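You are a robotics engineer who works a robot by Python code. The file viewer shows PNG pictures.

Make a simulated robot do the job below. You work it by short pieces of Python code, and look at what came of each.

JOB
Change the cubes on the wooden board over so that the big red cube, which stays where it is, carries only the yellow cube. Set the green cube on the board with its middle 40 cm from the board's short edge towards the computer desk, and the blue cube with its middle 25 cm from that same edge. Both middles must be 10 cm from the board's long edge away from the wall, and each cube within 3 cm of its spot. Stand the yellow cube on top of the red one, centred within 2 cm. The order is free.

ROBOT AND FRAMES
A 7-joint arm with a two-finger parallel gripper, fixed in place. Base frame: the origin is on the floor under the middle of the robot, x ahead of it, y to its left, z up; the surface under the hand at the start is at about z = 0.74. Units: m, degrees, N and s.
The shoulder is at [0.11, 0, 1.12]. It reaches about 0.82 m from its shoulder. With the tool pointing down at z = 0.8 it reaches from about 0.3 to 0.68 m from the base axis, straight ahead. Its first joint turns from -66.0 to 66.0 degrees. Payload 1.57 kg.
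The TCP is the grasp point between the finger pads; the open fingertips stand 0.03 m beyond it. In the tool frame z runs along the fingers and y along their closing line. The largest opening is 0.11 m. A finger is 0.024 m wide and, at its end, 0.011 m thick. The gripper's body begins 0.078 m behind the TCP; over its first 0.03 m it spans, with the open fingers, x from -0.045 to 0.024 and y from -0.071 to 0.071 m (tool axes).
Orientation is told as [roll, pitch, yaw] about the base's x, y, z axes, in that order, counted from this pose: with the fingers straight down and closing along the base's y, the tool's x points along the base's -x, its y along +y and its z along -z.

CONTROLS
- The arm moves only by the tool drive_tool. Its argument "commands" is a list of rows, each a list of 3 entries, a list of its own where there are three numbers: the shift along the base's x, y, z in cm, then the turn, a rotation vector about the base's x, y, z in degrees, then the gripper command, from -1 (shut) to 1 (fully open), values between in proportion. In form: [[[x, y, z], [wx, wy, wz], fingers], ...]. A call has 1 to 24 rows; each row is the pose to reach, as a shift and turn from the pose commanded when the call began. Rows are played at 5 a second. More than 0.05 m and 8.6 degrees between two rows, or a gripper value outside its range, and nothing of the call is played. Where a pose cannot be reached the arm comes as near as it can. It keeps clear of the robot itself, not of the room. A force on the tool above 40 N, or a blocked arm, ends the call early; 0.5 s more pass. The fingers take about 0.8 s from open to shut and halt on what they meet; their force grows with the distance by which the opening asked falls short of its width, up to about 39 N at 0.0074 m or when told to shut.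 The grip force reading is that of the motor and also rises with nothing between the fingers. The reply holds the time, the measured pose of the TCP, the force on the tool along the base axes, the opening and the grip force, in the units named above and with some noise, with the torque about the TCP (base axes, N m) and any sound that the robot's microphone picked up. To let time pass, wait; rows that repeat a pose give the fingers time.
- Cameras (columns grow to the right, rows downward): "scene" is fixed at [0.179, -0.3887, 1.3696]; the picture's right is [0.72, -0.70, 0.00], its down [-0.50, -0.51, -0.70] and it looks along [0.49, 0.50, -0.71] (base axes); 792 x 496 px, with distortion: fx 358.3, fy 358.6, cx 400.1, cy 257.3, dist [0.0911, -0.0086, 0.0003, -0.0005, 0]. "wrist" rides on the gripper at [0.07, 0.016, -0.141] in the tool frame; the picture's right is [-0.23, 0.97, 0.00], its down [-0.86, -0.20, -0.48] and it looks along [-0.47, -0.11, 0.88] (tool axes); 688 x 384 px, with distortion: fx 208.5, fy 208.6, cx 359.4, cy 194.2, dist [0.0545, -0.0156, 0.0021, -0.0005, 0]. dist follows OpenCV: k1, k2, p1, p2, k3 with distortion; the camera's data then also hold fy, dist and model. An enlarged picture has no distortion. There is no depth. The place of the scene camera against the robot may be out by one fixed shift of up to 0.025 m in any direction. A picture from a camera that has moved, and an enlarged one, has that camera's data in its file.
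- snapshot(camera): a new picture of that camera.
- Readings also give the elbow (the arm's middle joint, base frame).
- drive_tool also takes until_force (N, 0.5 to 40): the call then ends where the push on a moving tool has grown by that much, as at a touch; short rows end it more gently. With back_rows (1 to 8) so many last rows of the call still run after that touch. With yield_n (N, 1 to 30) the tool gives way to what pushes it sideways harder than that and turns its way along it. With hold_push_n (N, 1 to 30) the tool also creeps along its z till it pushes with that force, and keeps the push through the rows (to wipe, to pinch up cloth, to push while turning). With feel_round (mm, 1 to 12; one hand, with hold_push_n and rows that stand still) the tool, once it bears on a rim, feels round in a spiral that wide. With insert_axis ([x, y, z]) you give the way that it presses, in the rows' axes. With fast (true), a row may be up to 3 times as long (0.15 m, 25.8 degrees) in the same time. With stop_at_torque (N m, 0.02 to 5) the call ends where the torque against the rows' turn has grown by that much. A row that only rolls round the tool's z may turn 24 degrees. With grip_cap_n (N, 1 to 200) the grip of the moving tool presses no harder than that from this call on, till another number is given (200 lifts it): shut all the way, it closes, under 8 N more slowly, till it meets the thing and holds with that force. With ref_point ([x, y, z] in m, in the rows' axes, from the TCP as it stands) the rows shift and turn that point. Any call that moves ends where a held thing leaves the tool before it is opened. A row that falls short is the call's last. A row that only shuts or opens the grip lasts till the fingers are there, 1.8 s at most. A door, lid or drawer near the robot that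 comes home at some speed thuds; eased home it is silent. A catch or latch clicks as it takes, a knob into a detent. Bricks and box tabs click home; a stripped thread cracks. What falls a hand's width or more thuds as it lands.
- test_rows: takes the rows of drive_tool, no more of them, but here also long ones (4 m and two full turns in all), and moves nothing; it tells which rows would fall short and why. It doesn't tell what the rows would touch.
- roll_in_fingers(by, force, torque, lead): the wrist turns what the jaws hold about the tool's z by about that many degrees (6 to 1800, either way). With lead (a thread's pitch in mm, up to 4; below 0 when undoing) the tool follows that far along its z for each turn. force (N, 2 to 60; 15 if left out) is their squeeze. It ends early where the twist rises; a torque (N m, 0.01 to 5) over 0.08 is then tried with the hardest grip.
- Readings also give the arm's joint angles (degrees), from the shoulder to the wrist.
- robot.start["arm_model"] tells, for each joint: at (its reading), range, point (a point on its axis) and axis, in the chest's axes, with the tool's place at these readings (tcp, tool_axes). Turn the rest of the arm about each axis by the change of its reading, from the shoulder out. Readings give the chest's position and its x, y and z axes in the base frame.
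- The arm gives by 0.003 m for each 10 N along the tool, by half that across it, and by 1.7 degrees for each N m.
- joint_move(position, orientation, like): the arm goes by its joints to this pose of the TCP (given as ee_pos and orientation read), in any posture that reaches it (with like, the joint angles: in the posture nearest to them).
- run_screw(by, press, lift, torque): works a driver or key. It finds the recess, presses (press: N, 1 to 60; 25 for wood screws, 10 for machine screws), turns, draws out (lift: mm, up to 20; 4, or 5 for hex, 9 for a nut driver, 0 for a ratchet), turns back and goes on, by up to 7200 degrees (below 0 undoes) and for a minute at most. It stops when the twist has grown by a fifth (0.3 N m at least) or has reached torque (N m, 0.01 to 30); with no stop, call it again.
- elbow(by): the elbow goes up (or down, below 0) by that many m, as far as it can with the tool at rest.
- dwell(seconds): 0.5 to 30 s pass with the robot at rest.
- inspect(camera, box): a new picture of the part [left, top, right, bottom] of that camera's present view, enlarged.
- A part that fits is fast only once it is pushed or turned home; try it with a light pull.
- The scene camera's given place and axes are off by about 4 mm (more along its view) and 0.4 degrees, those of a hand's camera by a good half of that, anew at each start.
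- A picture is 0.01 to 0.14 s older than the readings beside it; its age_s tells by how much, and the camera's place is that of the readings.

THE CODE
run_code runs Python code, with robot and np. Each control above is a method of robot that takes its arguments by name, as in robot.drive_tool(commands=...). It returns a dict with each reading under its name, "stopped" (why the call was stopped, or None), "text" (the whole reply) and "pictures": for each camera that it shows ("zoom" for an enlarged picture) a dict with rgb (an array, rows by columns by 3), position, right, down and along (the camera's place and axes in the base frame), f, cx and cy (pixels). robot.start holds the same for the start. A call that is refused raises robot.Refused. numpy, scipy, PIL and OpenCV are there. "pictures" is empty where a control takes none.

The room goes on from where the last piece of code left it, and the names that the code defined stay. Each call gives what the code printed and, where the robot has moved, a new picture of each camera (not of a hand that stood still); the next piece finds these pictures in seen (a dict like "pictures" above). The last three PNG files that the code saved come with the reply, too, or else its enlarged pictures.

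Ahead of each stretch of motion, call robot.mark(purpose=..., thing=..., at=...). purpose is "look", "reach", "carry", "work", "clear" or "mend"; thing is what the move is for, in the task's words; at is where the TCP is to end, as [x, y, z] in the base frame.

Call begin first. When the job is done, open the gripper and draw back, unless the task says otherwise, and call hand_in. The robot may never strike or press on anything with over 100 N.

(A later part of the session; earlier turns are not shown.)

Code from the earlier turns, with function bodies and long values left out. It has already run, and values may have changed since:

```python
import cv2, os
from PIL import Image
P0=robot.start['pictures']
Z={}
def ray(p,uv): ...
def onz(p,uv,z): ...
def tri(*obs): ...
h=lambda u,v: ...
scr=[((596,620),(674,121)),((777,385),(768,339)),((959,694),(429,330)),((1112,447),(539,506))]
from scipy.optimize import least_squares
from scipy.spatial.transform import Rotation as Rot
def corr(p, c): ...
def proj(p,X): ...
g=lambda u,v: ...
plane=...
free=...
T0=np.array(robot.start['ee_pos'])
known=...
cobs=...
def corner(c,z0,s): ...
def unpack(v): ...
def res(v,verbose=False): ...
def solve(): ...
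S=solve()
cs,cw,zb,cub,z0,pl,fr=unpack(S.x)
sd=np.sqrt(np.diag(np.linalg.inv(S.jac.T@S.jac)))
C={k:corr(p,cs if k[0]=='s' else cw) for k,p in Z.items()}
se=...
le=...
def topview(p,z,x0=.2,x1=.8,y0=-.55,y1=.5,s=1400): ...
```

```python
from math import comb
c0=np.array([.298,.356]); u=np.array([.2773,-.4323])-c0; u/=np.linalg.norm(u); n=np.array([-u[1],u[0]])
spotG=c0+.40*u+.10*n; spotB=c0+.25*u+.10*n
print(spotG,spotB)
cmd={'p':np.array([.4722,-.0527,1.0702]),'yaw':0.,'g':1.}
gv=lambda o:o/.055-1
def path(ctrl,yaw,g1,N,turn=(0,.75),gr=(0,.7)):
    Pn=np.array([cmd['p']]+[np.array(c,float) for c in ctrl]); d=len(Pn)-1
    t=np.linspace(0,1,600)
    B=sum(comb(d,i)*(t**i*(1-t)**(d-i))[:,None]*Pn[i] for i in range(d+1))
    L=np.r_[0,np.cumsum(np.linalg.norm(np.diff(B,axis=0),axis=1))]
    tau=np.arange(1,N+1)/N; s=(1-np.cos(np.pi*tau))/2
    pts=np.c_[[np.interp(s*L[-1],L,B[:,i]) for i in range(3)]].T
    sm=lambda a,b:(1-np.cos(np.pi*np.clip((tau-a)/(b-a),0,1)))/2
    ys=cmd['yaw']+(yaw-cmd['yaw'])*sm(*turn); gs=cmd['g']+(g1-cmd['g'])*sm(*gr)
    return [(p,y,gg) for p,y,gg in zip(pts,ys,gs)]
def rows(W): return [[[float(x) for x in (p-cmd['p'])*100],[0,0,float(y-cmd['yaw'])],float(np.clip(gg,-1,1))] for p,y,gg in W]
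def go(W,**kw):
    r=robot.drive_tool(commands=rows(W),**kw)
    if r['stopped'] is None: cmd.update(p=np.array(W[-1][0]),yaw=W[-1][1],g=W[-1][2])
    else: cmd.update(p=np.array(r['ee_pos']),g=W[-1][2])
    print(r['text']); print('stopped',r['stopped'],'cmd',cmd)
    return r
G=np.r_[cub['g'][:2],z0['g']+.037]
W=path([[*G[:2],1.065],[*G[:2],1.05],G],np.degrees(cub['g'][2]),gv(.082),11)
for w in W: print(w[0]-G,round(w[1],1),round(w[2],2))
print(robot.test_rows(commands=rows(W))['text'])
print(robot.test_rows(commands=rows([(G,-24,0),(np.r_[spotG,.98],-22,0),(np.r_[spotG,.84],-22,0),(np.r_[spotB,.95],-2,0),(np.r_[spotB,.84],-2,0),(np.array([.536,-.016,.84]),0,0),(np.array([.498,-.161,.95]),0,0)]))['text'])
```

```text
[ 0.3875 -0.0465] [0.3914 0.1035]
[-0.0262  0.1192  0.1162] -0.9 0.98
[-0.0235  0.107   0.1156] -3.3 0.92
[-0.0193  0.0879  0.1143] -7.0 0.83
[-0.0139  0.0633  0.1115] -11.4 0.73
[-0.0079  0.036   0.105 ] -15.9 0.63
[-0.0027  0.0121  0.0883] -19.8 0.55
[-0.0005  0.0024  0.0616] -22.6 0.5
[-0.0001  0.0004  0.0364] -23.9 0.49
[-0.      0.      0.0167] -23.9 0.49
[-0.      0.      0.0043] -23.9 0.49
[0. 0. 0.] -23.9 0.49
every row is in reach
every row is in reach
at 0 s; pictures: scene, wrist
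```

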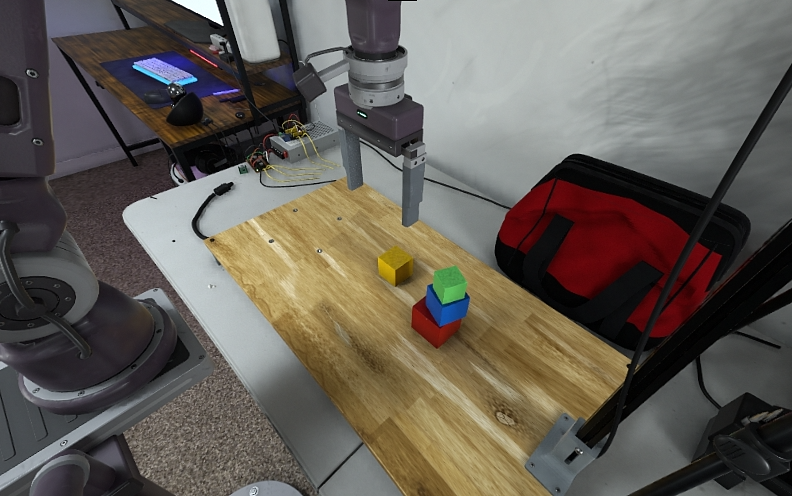

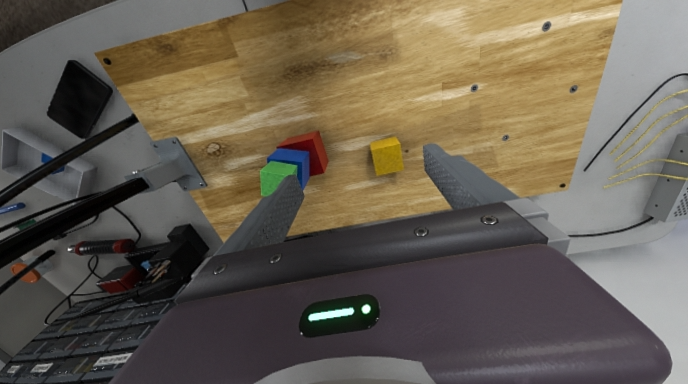

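```python
robot.mark(purpose='reach',thing='green cube',at=[float(x) for x in G])
r=go(W)
def draw(p,cubes,sc=2):
    im=cv2.resize(p['rgb'],None,fx=sc,fy=sc,interpolation=cv2.INTER_CUBIC).copy()
    for c,zz in cubes:
        for s in [(a,b,t) for a in(-1,1) for b in(-1,1) for t in(0,1)]:
            q=(proj(p,corner(c,zz,s))+.5)*sc-.5
            cv2.circle(im,(int(round(q[0])),int(round(q[1]))),3,(255,255,255) if s[2] else (255,0,255),1)
    return Image.fromarray(im)
Z['w_1']=r['pictures']['wrist']
draw(corr(Z['w_1'],cw),[(cub[k],z0[k]) for k in cub]).save('a.png')
Z['s_1']=robot.inspect(camera='scene',box=[385,230,515,350])['pictures']['zoom']
draw(Z['s_1'],[]).save('b.png')
```

```text
time_s: 2.5
ee_pos: [0.4996, -0.1756, 0.954]
orientation: [0.0, 0.2, -24.1]
contact_force: [-0.9, -0.2, 0.0]
moment: [-0.02, 0.0, 0.03]
opening: 0.082
grip_force: 0.0
joint angles: [14.1, 42.2, -6.3, 95.4, 6.1, 42.8, 0.8]
elbow: [0.3462, -0.0654, 1.3511]
joints allow a turn about the tool's z of: [210.0, -230.0]
chest position: [0.1102, -0.0001, 1.1208]
chest axes: [[1.0, 0.0, 0.0], [0.0, 1.0, 0.0], [0.0, 0.0, 1.0]]
stopped None cmd {'p': array([ 0.4993, -0.1761,  0.9538]), 'yaw': np.float64(-23.928475688476354), 'g': np.float64(0.49090909090909096)}
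Traceback (most recent call last):
  File "code8", line 11, in <module>
    Z['w_1']=r['pictures']['wrist']
             ~~~~~~~~~~~~~^^^^^^^^^
KeyError: 'wrist'
at 3 s; pictures: scene, wrist
```

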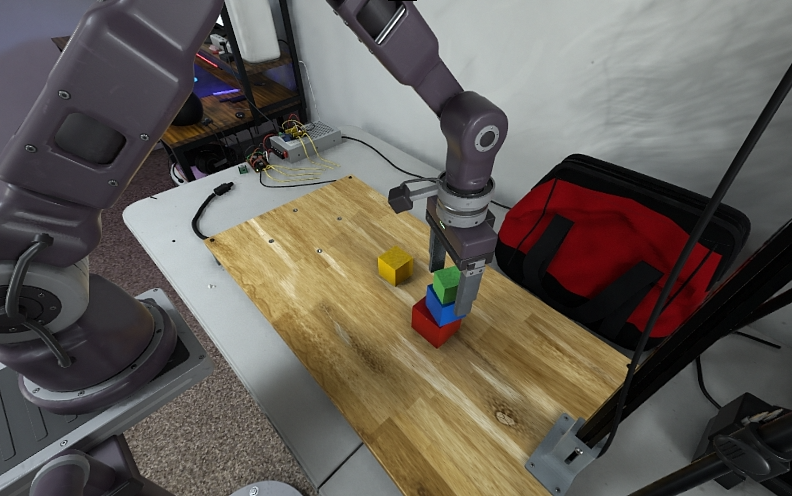

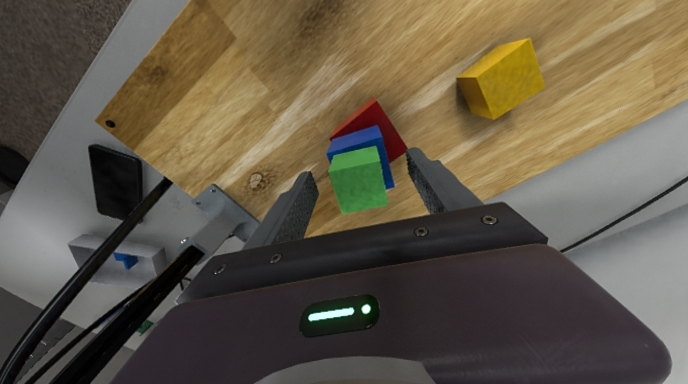

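```python
Z['w_1']=robot.inspect(camera='wrist',box=[290,25,560,225])['pictures']['zoom']
draw(corr(Z['w_1'],cw),[(cub[k],z0[k]) for k in cub]).save('a.png')
Z['s_1']=robot.inspect(camera='scene',box=[385,230,515,350])['pictures']['zoom']
draw(Z['s_1'],[]).save('b.png')
```

```text
at 3 s; pictures: a.png, b.png
```

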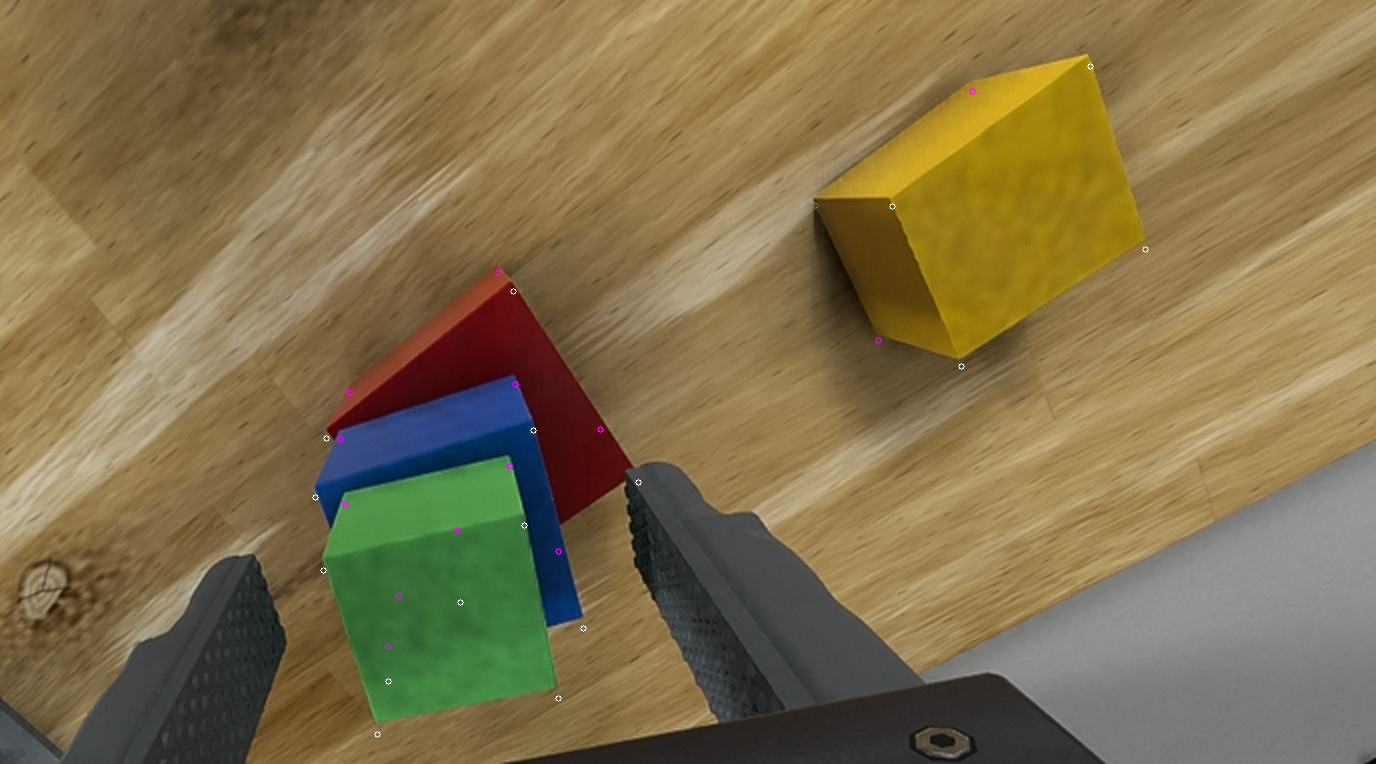

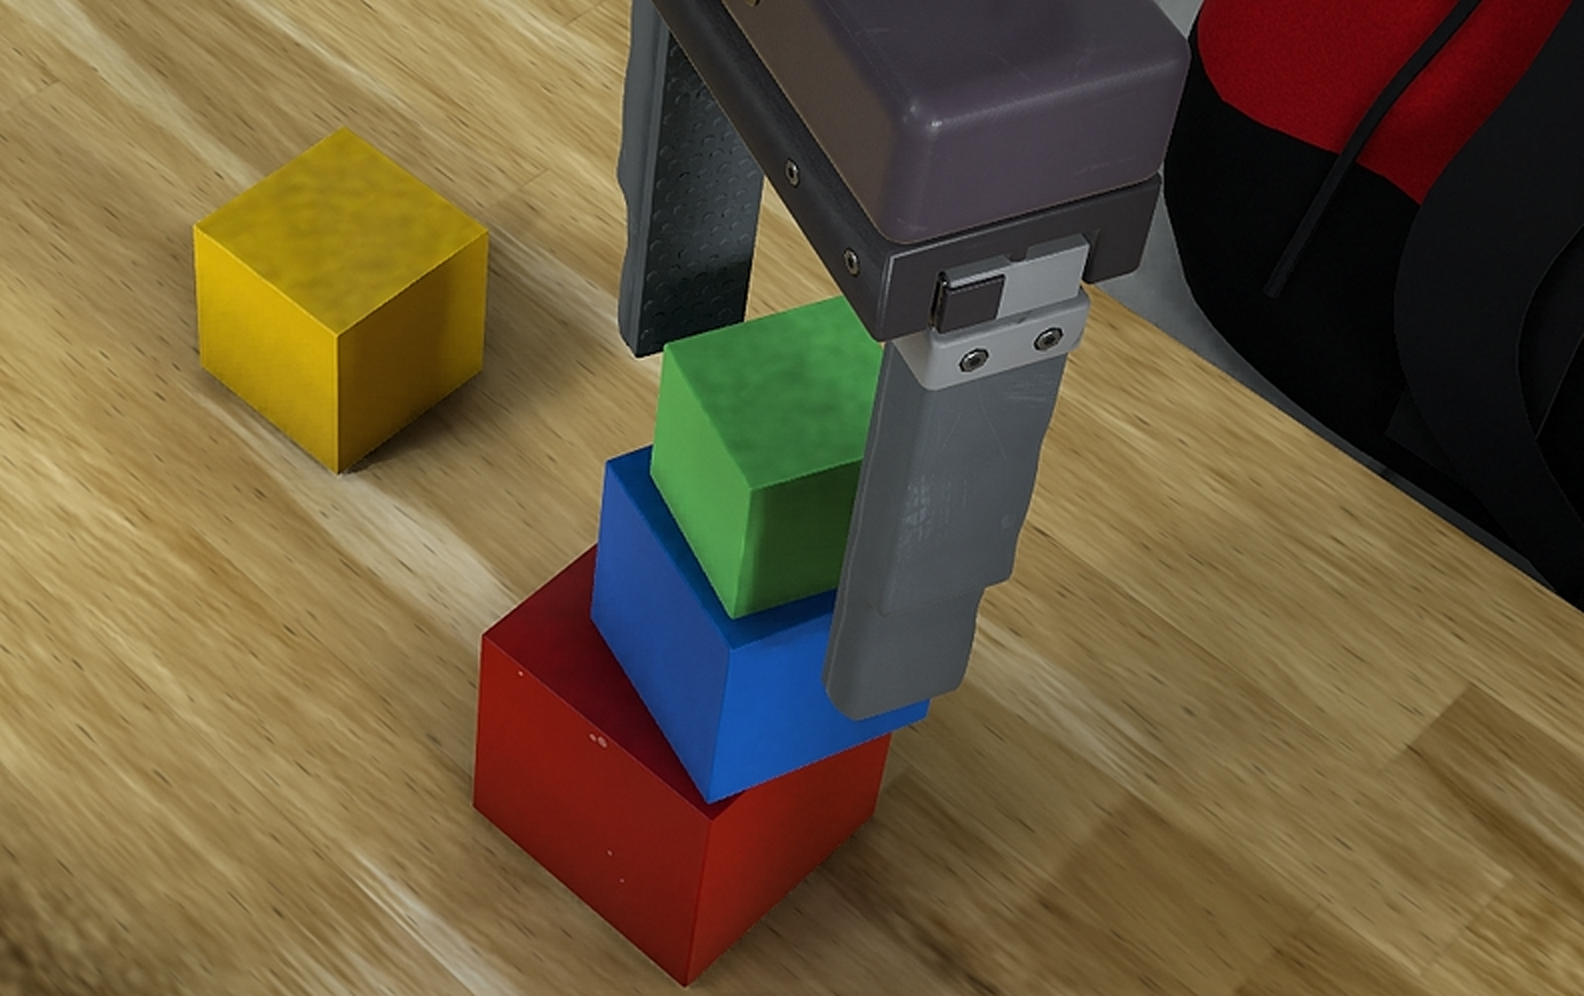

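```python
cobs['y']+=[('w_1',h(1088,54),(-1,1,1)),('w_1',h(891,198),(-1,-1,1)),('w_1',h(959,359),(1,-1,1)),('w_1',h(1145,237),(1,1,1)),('w_1',h(814,198),(-1,-1,0)),('w_1',h(971,81),(-1,1,0))]
cobs['r']+=[('w_1',h(513,282),(-1,1,1)),('w_1',h(326,430),(-1,-1,1)),('w_1',h(499,266),(-1,1,0))]
cobs['b']+=[('w_1',h(315,487),(-1,-1,1)),('w_1',h(532,421),(-1,1,1)),('w_1',h(583,617),(1,1,1)),('w_1',h(515,374),(-1,1,0)),('w_1',h(340,431),(-1,-1,0))]
cobs['g']+=[('w_1',h(323,560),(-1,-1,1)),('w_1',h(523,515),(-1,1,1)),('w_1',h(557,686),(1,1,1)),('w_1',h(376,722),(1,-1,1)),('w_1',h(509,456),(-1,1,0)),('w_1',h(344,494),(-1,-1,0))]
T1=np.array([.4995,-.1758,.954]); R1=Rot.from_euler('z',-24.05,degrees=True)
known+=[('s_1',h(638,357),T1+R1.apply([-.012,.041,-.03])),('w_1',h(625,472),T1+R1.apply([-.012,.041,-.03])),('w_1',h(254,555),T1+R1.apply([-.012,-.041,-.03]))]
plane[4].append(('w_1',h(44,589)))
S=solve()
cs,cw,zb,cub,z0,pl,fr=unpack(S.x)
sd=np.sqrt(np.diag(np.linalg.inv(S.jac.T@S.jac)))
print(cs[:3],np.degrees(cs[3:]),cw[:3],np.degrees(cw[3:]),zb,sd[12],np.sqrt(np.mean(res(S.x)**2)))
for k in cub: print(k,cub[k],np.degrees(cub[k][2]),z0[k])
C={k:corr(p,cs if k[0]=='s' else cw) for k,p in Z.items()}
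print(onz(C['s_b'],h(100,617),zb),onz(C['w_l'],h(276,220),zb),onz(C['w_b'],h(752,691),zb),fr[5:7])
```

```text
[-0.0017 -0.0046  0.0152] [0.2537 0.6751 0.4055] [-0.0007 -0.0003  0.003 ] [0.1105 0.0451 0.8429] 0.8036178296367359 0.0011935402340870103 0.7371294505883849
y [ 0.5373 -0.0152 -0.0165  0.0496] -0.9444582663928369 0.8036178296367359
r [ 0.498  -0.1602 -0.0174  0.0624] -0.9995087280361514 0.8036178296367359
b [ 0.5009 -0.1739 -0.36    0.0499] -20.625878181426472 0.8660451106598306
g [ 0.4988 -0.1753 -0.4297  0.0372] -24.6180215697155 0.9159237289906383
[0.3036 0.3599 0.8036] [ 0.2747 -0.4269  0.8036] [0.715  0.3463 0.8036] [[0.7182 0.4313 0.7403]
 [0.7792 0.4887 0.737 ]]
at 3 s; pictures: none, as the robot has not moved
```

```python
c0=np.array([.3005,.358]); u=np.array([.276,-.43])-c0; u/=np.linalg.norm(u); n=np.array([-u[1],u[0]])
spotG=c0+.40*u+.10*n; spotB=c0+.25*u+.10*n; print(spotG,spotB)
r=go([(cmd['p'],cmd['yaw'],-1)],grip_cap_n=18)
offG=cmd['p'][2]-z0['g']; PG=np.r_[spotG,zb+offG]
W=path([[*G[:2],1.035],[*spotG,1.02],[*spotG,.94],PG+[0,0,.006]],-21,-1,14)
for w in W: print(w[0]-G,round(w[1],1),round(w[2],2))
```

```text
[ 0.388  -0.0449] [0.3927 0.105 ]
time_s: 5.5
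ee_pos: [0.4982, -0.1766, 0.9538]
orientation: [0.0, 0.2, -24.1]
contact_force: [0.2, -0.4, -0.2]
mean force: [0.18, -0.03, 0.09]
moment: [0.03, -0.04, 0.0]
opening: 0.0373
grip_force: 15.0
joint angles: [14.2, 42.1, -6.3, 95.6, 6.1, 42.7, 0.7]
elbow: [0.3463, -0.0629, 1.3518]
joints allow a turn about the tool's z of: [210.0, -230.0]
chest position: [0.1102, -0.0001, 1.1208]
chest axes: [[1.0, 0.0, 0.0], [0.0, 1.0, 0.0], [0.0, 0.0, 1.0]]
stopped None cmd {'p': array([ 0.4993, -0.1761,  0.9538]), 'yaw': np.float64(-23.928475688476354), 'g': -1}
[-0.0001  0.0001  0.0038] -23.9 -1.0
[-0.0016  0.0019  0.0149] -23.7 -1.0
[-0.0078  0.0092  0.0303] -23.4 -1.0
[-0.0209  0.0246  0.0433] -23.0 -1.0
[-0.0392  0.0462  0.049 ] -22.6 -1.0
[-0.0599  0.0706  0.0455] -22.1 -1.0
[-0.08    0.0943  0.0317] -21.7 -1.0
[-0.0959  0.113   0.0083] -21.4 -1.0
[-0.1054  0.1242 -0.0205] -21.1 -1.0
[-0.1096  0.1291 -0.0487] -21.0 -1.0
[-0.111   0.1308 -0.0729] -21.0 -1.0
[-0.1113  0.1311 -0.0911] -21.0 -1.0
[-0.1113  0.1312 -0.1025] -21.0 -1.0
[-0.1113  0.1312 -0.1063] -21.0 -1.0
at 5 s; pictures: scene, wrist
```

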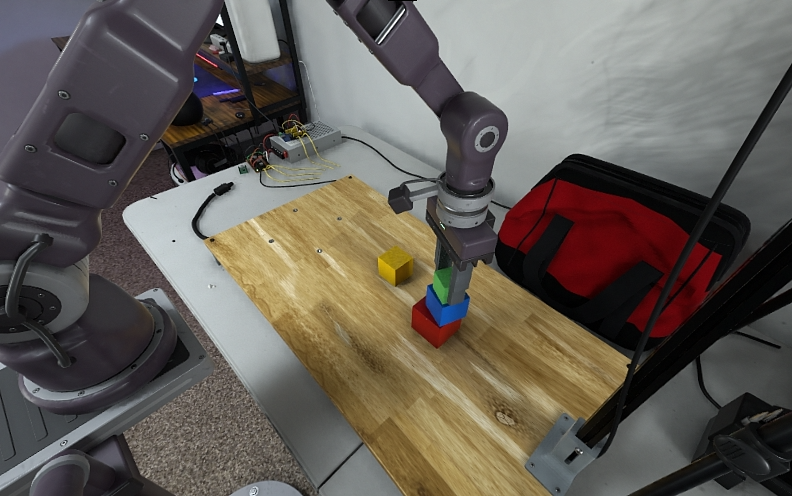

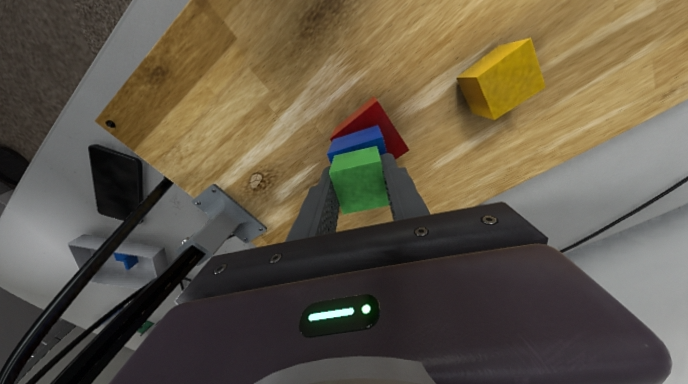

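```python
robot.mark(purpose='carry',thing='green cube',at=[float(x) for x in PG])
r=go(W)
if r['stopped'] is None:
    r=go([(PG+[0,0,dz],cmd['yaw'],-1) for dz in (.003,.001,-.0005,-.002)],until_force=3)
```

```text
time_s: 8.5
ee_pos: [0.3884, -0.0443, 0.8479]
orientation: [0.0, 0.0, -21.2]
contact_force: [-0.2, -0.2, 0.1]
moment: [-0.01, 0.04, 0.02]
opening: 0.0372
grip_force: 18.8
joint angles: [0.0, 47.3, 0.2, 133.4, 14.6, -0.9, 6.7]
elbow: [0.3749, 0.0014, 1.3276]
joints allow a turn about the tool's z of: [230.0, -260.0]
chest position: [0.1102, -0.0001, 1.1208]
chest axes: [[1.0, 0.0, 0.0], [0.0, 1.0, 0.0], [0.0, 0.0, 1.0]]
stopped None cmd {'p': array([ 0.388 , -0.0449,  0.8475]), 'yaw': np.float64(-21.0), 'g': np.float64(-1.0)}
time_s: 9.6
ee_pos: [0.3893, -0.0451, 0.8394]
orientation: [0.0, 0.0, -21.2]
contact_force: [1.1, 0.7, -0.3]
moment: [0.01, 0.02, -0.02]
opening: 0.0372
grip_force: 18.9
joint angles: [0.4, 48.9, 0.7, 133.2, 14.6, -2.2, 6.6]
elbow: [0.3777, -0.0043, 1.3212]
joints allow a turn about the tool's z of: [230.0, -260.0]
chest position: [0.1102, -0.0001, 1.1208]
chest axes: [[1.0, 0.0, 0.0], [0.0, 1.0, 0.0], [0.0, 0.0, 1.0]]
stopped None cmd {'p': array([ 0.388 , -0.0449,  0.8395]), 'yaw': np.float64(-21.0), 'g': -1}
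at 10 s; pictures: scene, wrist
```

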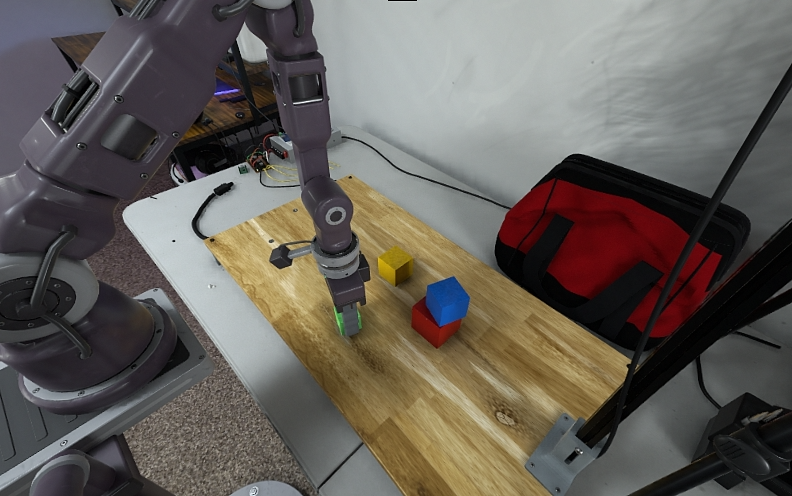

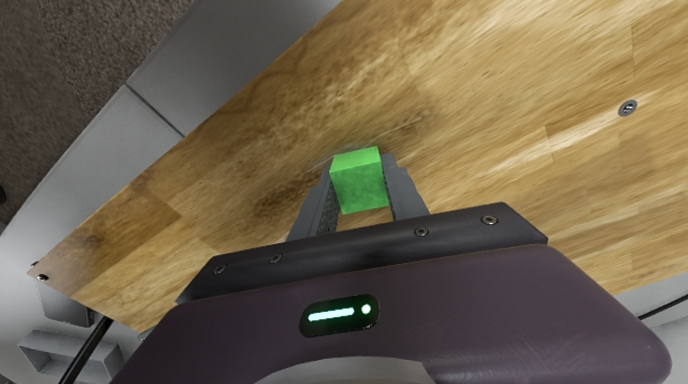

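```python
Z['w_2']=robot.inspect(camera='wrist',box=[500,60,680,180])['pictures']['zoom']
Z['w_2f']=seen['wrist']
draw(Z['w_2'],[]).save('a.png')
p=robot.inspect(camera='scene',box=[300,280,400,360])['pictures']['zoom']
draw(p,[]).save('b.png')
print((proj(corr(Z['w_2'],cw),[[*pl[2],zb],[*pl[2],zb-.004],[*pl[7],zb],[*pl[7],zb-.004]])+.5)*2-.5)
```

```text
[[940.721  306.7842]
 [904.4435 302.721 ]
 [432.8344 419.0186]
 [408.0819 412.814 ]]
at 10 s; pictures: a.png, b.png
```

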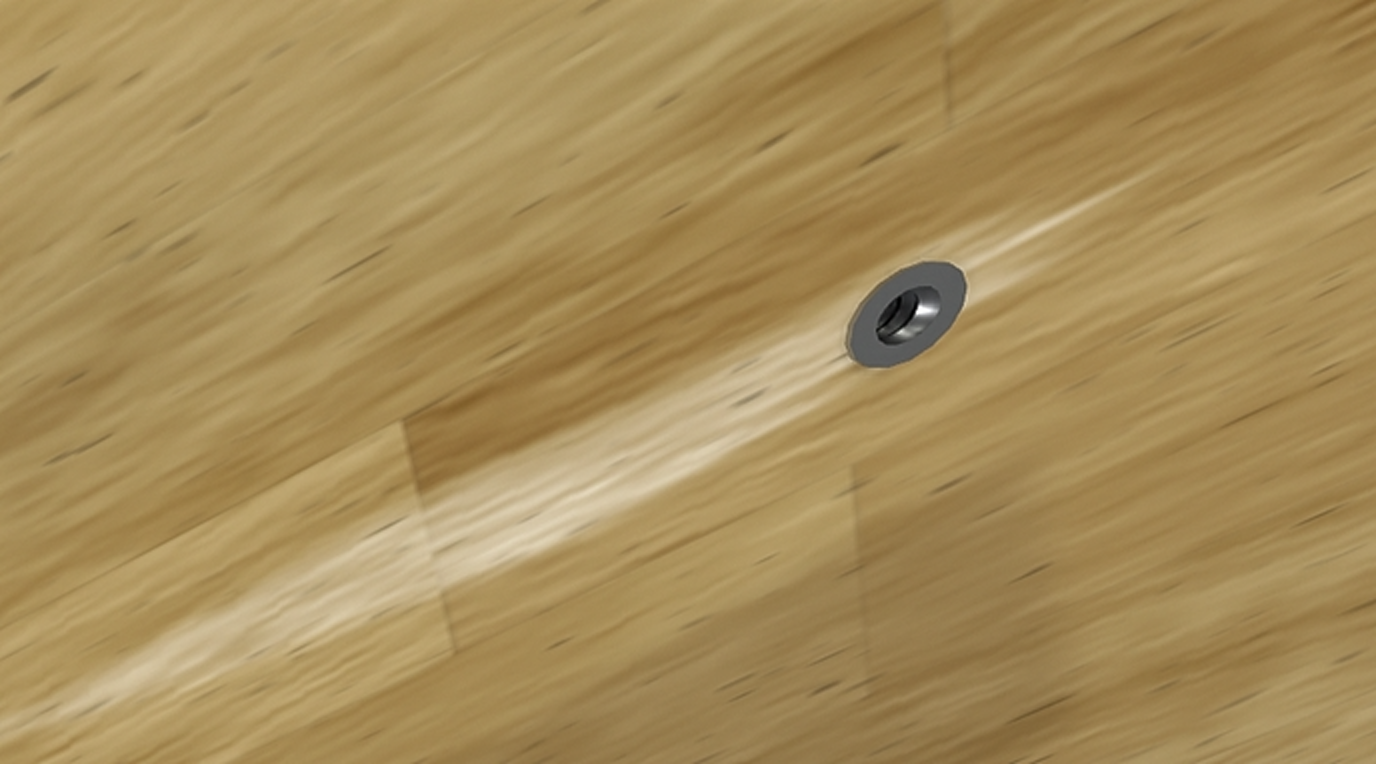

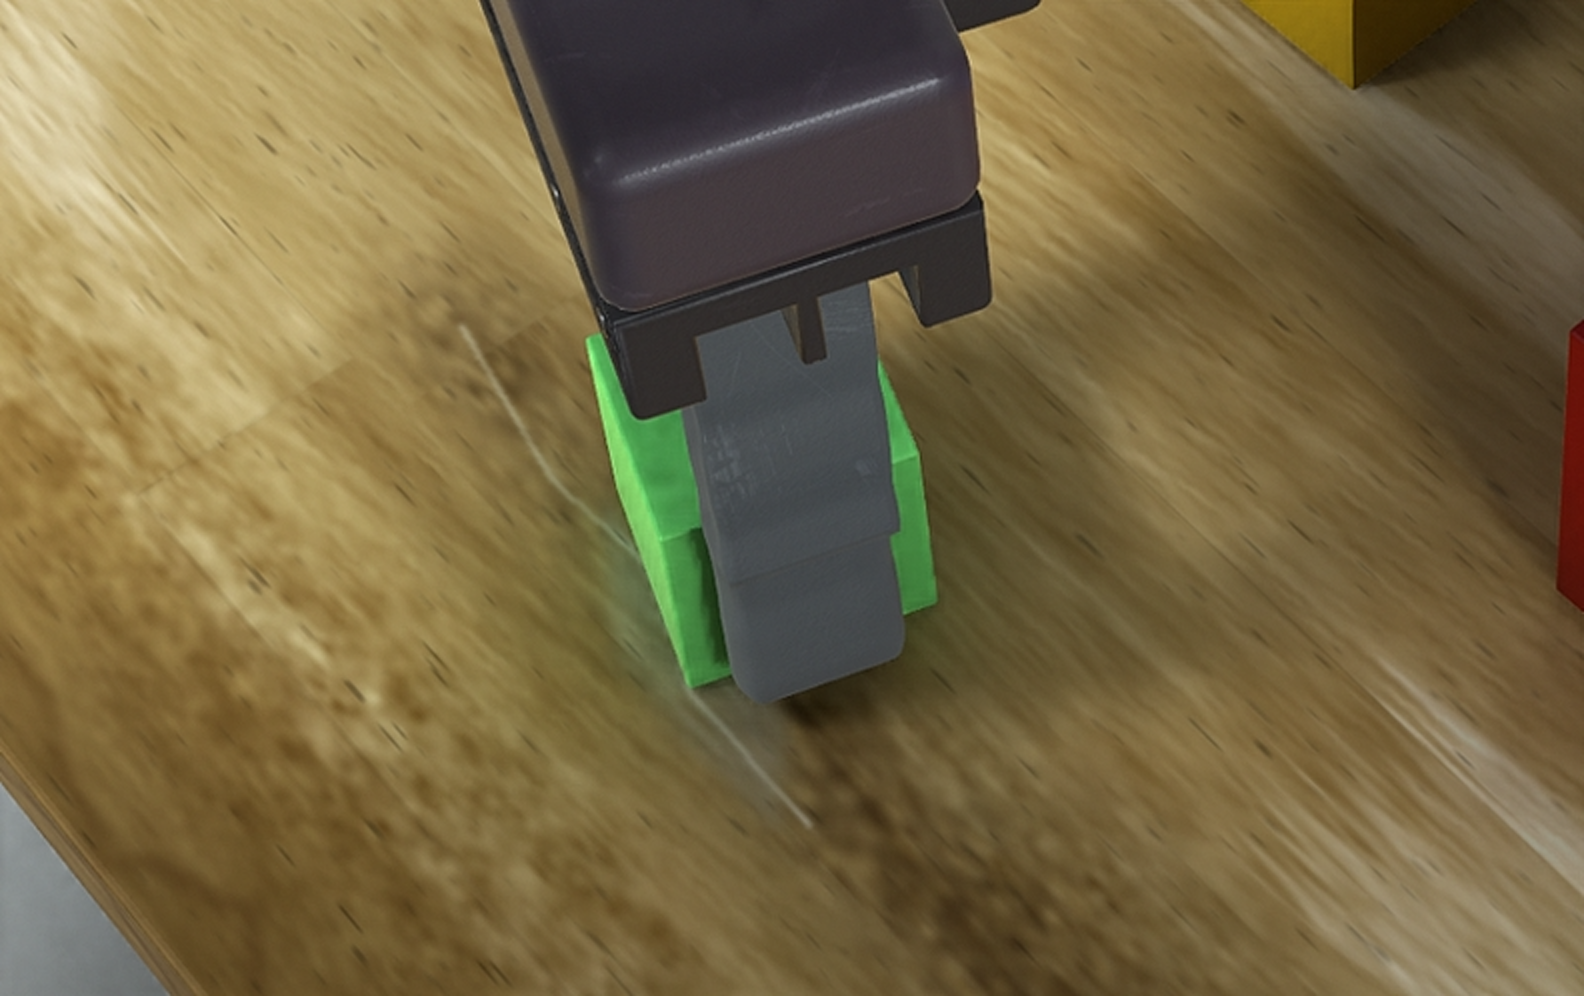

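```python
p0=cmd['p'].copy()
robot.mark(purpose='carry',thing='green cube',at=[float(p0[0]),float(p0[1]),0.837])
r=go([(p0+[0,0,dz],cmd['yaw'],-1) for dz in (-.0015,-.003,-.0045,-.006)],until_force=2.5)
```

```text
time_s: 10.6
ee_pos: [0.3893, -0.0451, 0.8392]
orientation: [0.0, 0.0, -21.2]
contact_force: [-0.3, 0.2, 0.3]
moment: [0.02, 0.02, 0.02]
opening: 0.0372
grip_force: 19.1
joint angles: [0.5, 49.0, 0.7, 133.1, 14.6, -2.3, 6.6]
elbow: [0.3777, -0.0043, 1.3212]
joints allow a turn about the tool's z of: [230.0, -260.0]
chest position: [0.1102, -0.0001, 1.1208]
chest axes: [[1.0, 0.0, 0.0], [0.0, 1.0, 0.0], [0.0, 0.0, 1.0]]
stopped in row 2: the force on the tool changed by as much as was asked; the commanded pose now lies on the row's line, as far along as the tool got
stopped stopped in row 2: the force on the tool changed by as much as was asked; the commanded pose now lies on the row's line, as far along as the tool got cmd {'p': array([ 0.3893, -0.0451,  0.8392]), 'yaw': np.float64(-21.0), 'g': -1}
at 11 s; pictures: scene, wrist
```

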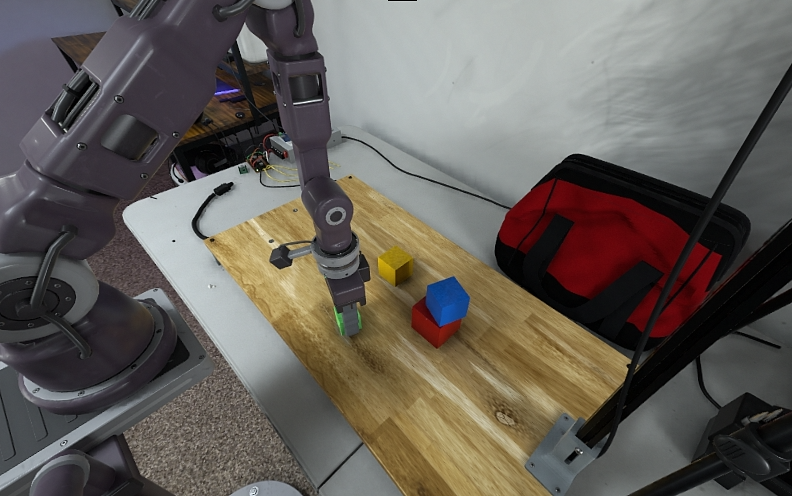

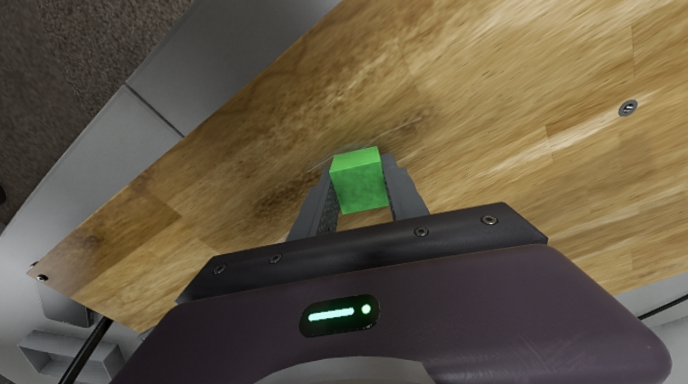

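```python
cmd['p']=np.array([p0[0],p0[1],.8391])
def go(W,**kw):
    r=robot.drive_tool(commands=rows(W),**kw)
    if r['stopped'] is None: cmd.update(p=np.array(W[-1][0]),yaw=W[-1][1],g=W[-1][2])
    elif 'until_force' in kw: cmd.update(p=np.r_[W[-1][0][:2],r['ee_pos'][2]])
    else: cmd.update(p=np.array(r['ee_pos']),yaw=r['orientation'][2])
    print({k:r[k] for k in ['time_s','ee_pos','orientation','contact_force','opening','grip_force','joint angles','stopped']},[l for l in r['text'].split('\n') if 'sound' in l or 'thud' in l])
    return r
plane[2].append(('w_2',h(907,314))); plane[7].append(('w_2',h(403,420)))
S=solve()
cs,cw,zb,cub,z0,pl,fr=unpack(S.x)
print(cs[:3],np.degrees(cs[3:]),cw[:3],np.degrees(cw[3:]),zb,np.sqrt(np.mean(res(S.x)**2)))
for k in cub: print(k,cub[k],np.degrees(cub[k][2]),z0[k])
C={k:corr(p,cs if k[0]=='s' else cw) for k,p in Z.items()}
print(onz(C['s_b'],h(100,617),zb),onz(C['w_l'],h(276,220),zb),onz(C['w_b'],h(752,691),zb),onz(C['w_2f'],(184,135),zb),onz(C['w_2f'],(342,0),zb))
B=np.r_[cub['b'][:2],.904]
W=path([[*spotG,.96],[*spotG,1.0],[*B[:2],1.03],[*B[:2],1.0],B],-20.5,gv(.092),16)
for w in W: print(w[0]-cmd['p'],w[0]-B,round(w[1],1))
print(robot.test_rows(commands=rows(W))['text'])
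```

```text
[-0.0002 -0.0056  0.0148] [0.1532 0.5123 0.238 ] [-0.0002 -0.0002  0.0029] [0.1608 0.092  0.5927] 0.8029709213980016 0.9192999372001328
y [ 0.5371 -0.0145 -0.0134  0.0497] -0.7691385120306431 0.8029709213980016
r [ 0.4983 -0.1599 -0.0133  0.0626] -0.7598237728626758 0.8029709213980016
b [ 0.5014 -0.1735 -0.3555  0.05  ] -20.368500505210246 0.8655599397608738
g [ 0.4993 -0.1749 -0.4247  0.0373] -24.332250145607777 0.9155373287636024
[0.3014 0.3597 0.803 ] [ 0.2755 -0.4288  0.803 ] [0.713  0.3477 0.803 ] [ 0.2837 -0.1412  0.803 ] [0.2898 0.012  0.803 ]
[ 0.     -0.      0.0034] [-0.1133  0.1286 -0.0615] -21.0
[ 0.     -0.      0.0134] [-0.1133  0.1286 -0.0515] -21.0
[ 0.0002 -0.0002  0.0297] [-0.1132  0.1284 -0.0352] -20.9
[ 0.0009 -0.001   0.0517] [-0.1125  0.1276 -0.0132] -20.9
[ 0.0035 -0.004   0.0781] [-0.1098  0.1246  0.0132] -20.8
[ 0.0106 -0.0121  0.1066] [-0.1027  0.1166  0.0417] -20.8
[ 0.0245 -0.0278  0.132 ] [-0.0889  0.1008  0.0671] -20.7
[ 0.0439 -0.0498  0.1497] [-0.0695  0.0788  0.0848] -20.6
[ 0.0658 -0.0747  0.1585] [-0.0475  0.0539  0.0936] -20.6
[ 0.0876 -0.0994  0.1567] [-0.0258  0.0293  0.0918] -20.5
[ 0.1043 -0.1184  0.1408] [-0.009   0.0102  0.0759] -20.5
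[ 0.1113 -0.1263  0.1164] [-0.002   0.0023  0.0515] -20.5
[ 0.113  -0.1282  0.0946] [-0.0003  0.0004  0.0297] -20.5
[ 0.1133 -0.1286  0.0783] [-0.      0.      0.0134] -20.5
[ 0.1133 -0.1286  0.0683] [-0.      0.      0.0034] -20.5
[ 0.1133 -0.1286  0.0649] [0. 0. 0.] -20.5
every row is in reach
at 11 s; pictures: scene, wrist
```

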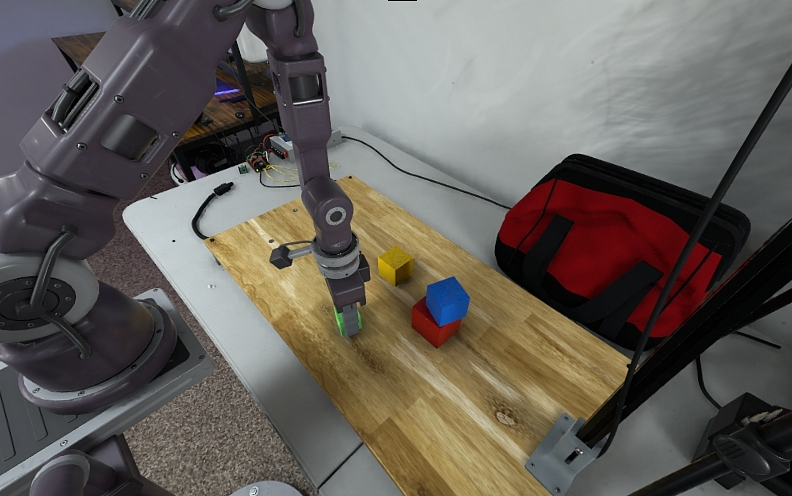

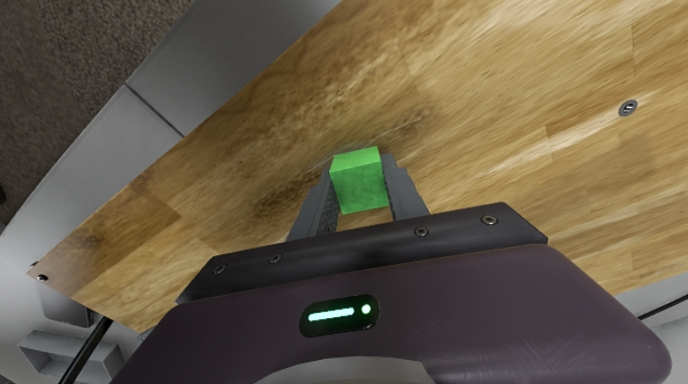

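```python
L=lambda a:[float(x) for x in a]
robot.mark(purpose='clear',thing='green cube',at=L(cmd['p']))
r=go([(cmd['p'],cmd['yaw'],gv(.06))])
robot.mark(purpose='reach',thing='blue cube',at=L(B))
r=go(path([[*spotG,.94],[*spotG,.99],[*B[:2],1.025],[*B[:2],1.0],B],-20.3,gv(.092),15,gr=(0,.5)))
p=robot.inspect(camera='wrist',box=[250,90,480,240])['pictures']['zoom']
draw(corr(p,cw),[(cub[k],z0[k]) for k in 'rb']).save('a.png')
draw(robot.snapshot(camera='scene')['pictures']['scene'],[]).save('b.png')
```

```text
{'time_s': 11.3, 'ee_pos': [0.3893, -0.0451, 0.8392], 'orientation': [0.0, 0.0, -21.2], 'contact_force': [-0.5, 0.4, 0.4], 'opening': 0.0603, 'grip_force': 0.0, 'joint angles': [0.5, 49.0, 0.7, 133.1, 14.6, -2.3, 6.6], 'stopped': None} []
{'time_s': 14.6, 'ee_pos': [0.4996, -0.1736, 0.9036], 'orientation': [0.0, 0.0, -20.5], 'contact_force': [0.0, 0.4, 0.3], 'opening': 0.0915, 'grip_force': 0.1, 'joint angles': [14.9, 48.1, -4.5, 97.1, 5.6, 35.0, -2.0], 'stopped': None} []
at 15 s; pictures: scene, wrist, a.png, b.png
```

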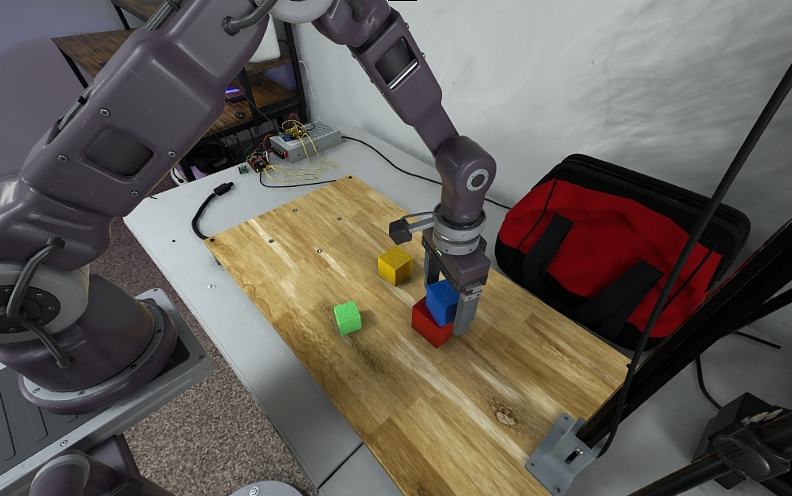

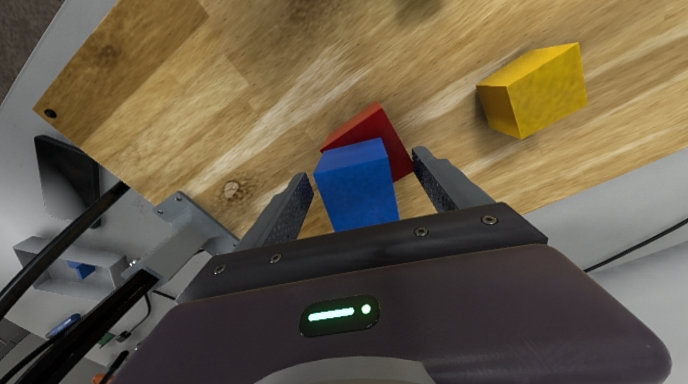

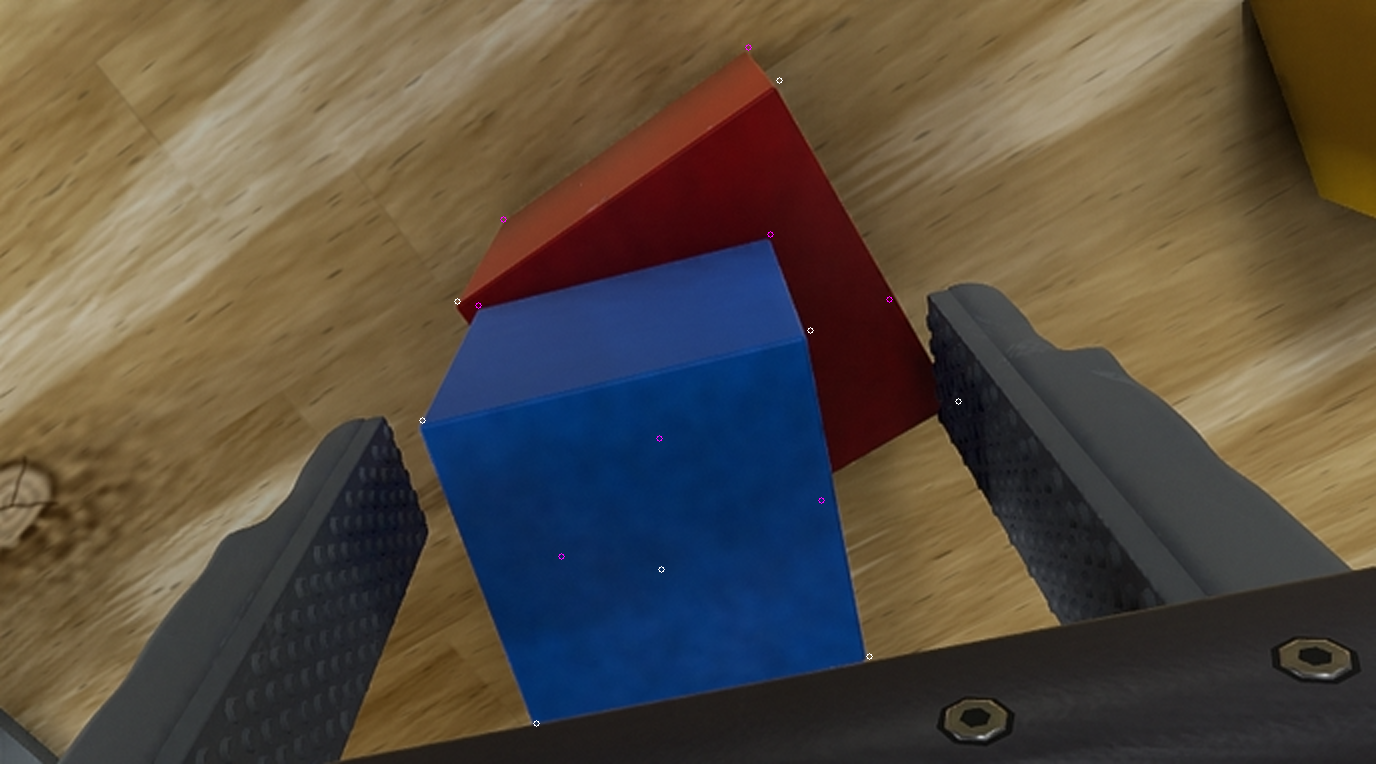

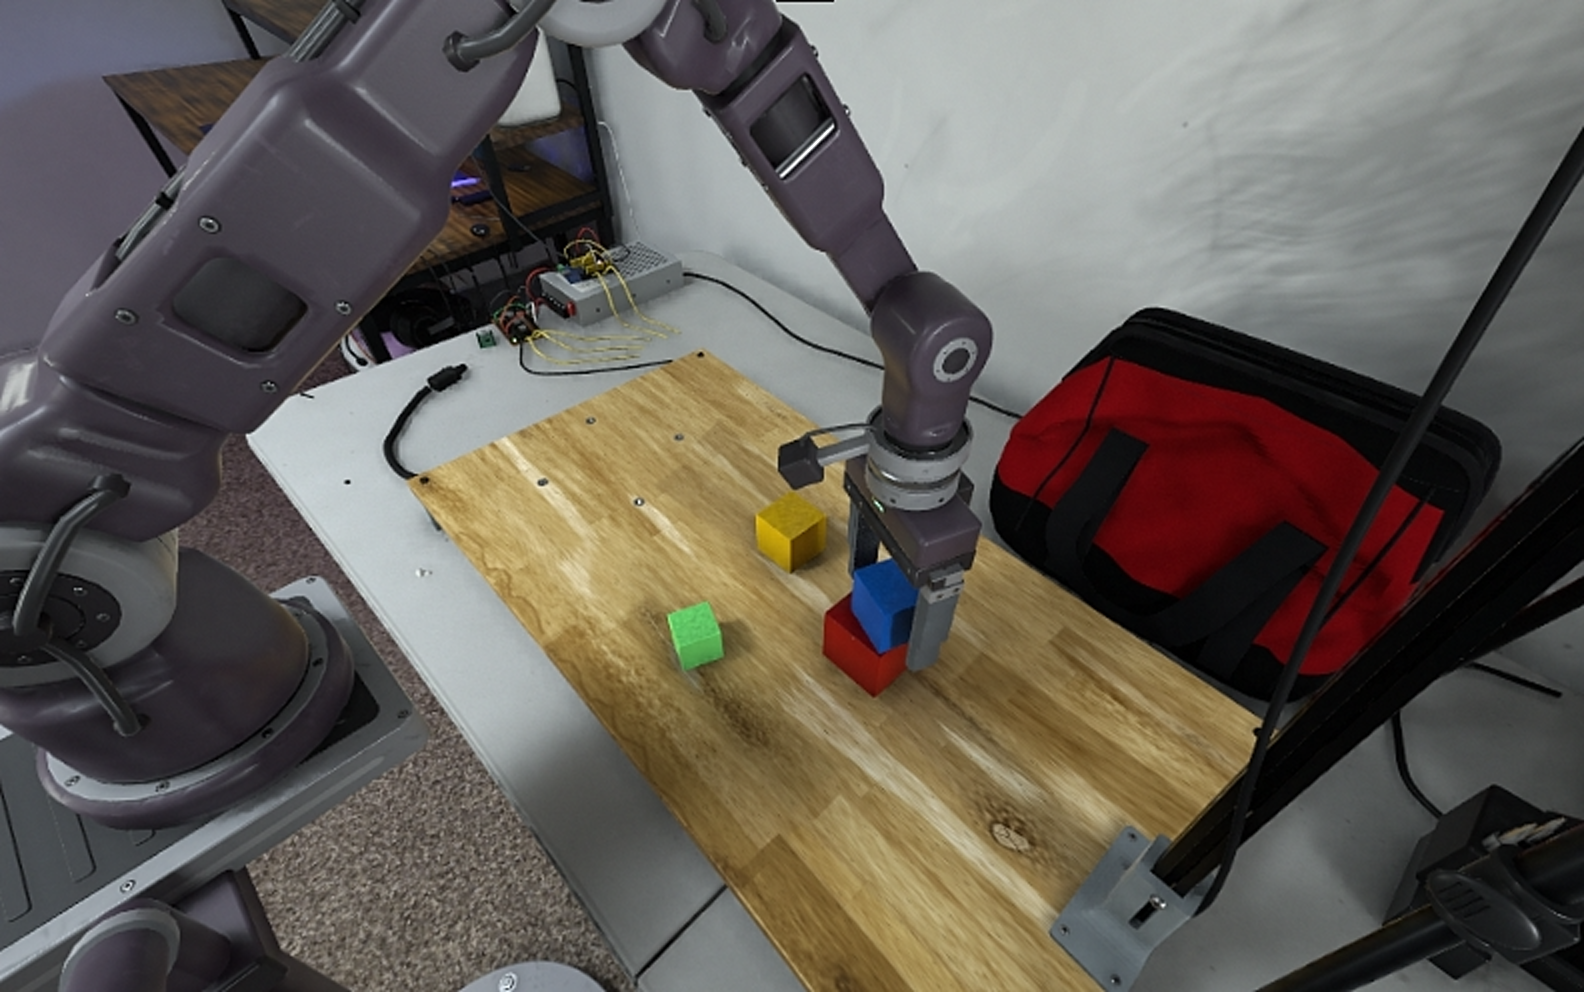

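```python
r=go([(cmd['p'],cmd['yaw'],-1)],grip_cap_n=18)
assert .046<r['opening']<.055
PB=np.r_[spotB,r['ee_pos'][2]-.0637]
W=path([[*B[:2],.995],[*spotB,.985],[*spotB,.93],PB+[0,0,.005]],-2,-1,16,turn=(.15,.85))
print(np.array([w[0] for w in W]))
robot.mark(purpose='carry',thing='blue cube',at=L(PB))
r=go(W)
if r['stopped'] is None:
    r=go([(PB+[0,0,dz],cmd['yaw'],-1) for dz in (.002,0,-.0015,-.003,-.0045,-.006)],until_force=2.5)
```

```text
{'time_s': 17.5, 'ee_pos': [0.4996, -0.1736, 0.9037], 'orientation': [0.0, 0.0, -20.5], 'contact_force': [-0.4, 0.2, 0.9], 'opening': 0.0502, 'grip_force': 15.7, 'joint angles': [14.9, 48.1, -4.4, 97.1, 5.6, 34.9, -2.0], 'stopped': None} []
[[ 0.5013 -0.1733  0.9078]
 [ 0.5002 -0.1705  0.9187]
 [ 0.4962 -0.1603  0.9333]
 [ 0.4887 -0.141   0.9468]
 [ 0.4784 -0.1146  0.957 ]
 [ 0.4661 -0.0831  0.9635]
 [ 0.4525 -0.0484  0.9662]
 [ 0.4384 -0.0122  0.9648]
 [ 0.4245  0.0235  0.9586]
 [ 0.4116  0.0565  0.9466]
 [ 0.4013  0.083   0.9275]
 [ 0.3952  0.0985  0.9026]
 [ 0.3931  0.1038  0.8785]
 [ 0.3927  0.1049  0.8602]
 [ 0.3927  0.105   0.8488]
 [ 0.3927  0.105   0.845 ]]
{'time_s': 21.0, 'ee_pos': [0.3914, 0.1058, 0.8438], 'orientation': [-0.1, 0.0, -2.1], 'contact_force': [-0.2, -0.3, -0.2], 'opening': 0.0502, 'grip_force': 14.8, 'joint angles': [-29.9, 48.3, -0.9, 129.1, 11.5, 2.8, 19.9], 'stopped': None} []
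{'time_s': 22.2, 'ee_pos': [0.393, 0.1057, 0.8409], 'orientation': [-0.1, 0.0, -2.1], 'contact_force': [0.4, 0.5, -0.2], 'opening': 0.0502, 'grip_force': 15.3, 'joint angles': [-29.8, 49.2, -0.7, 128.7, 11.5, 2.1, 19.9], 'stopped': "stopped in row 4: the force on the tool changed by as much as was asked; the commanded pose now lies on the row's line, as far along as the tool got"} []
at 22 s; pictures: scene, wrist
```

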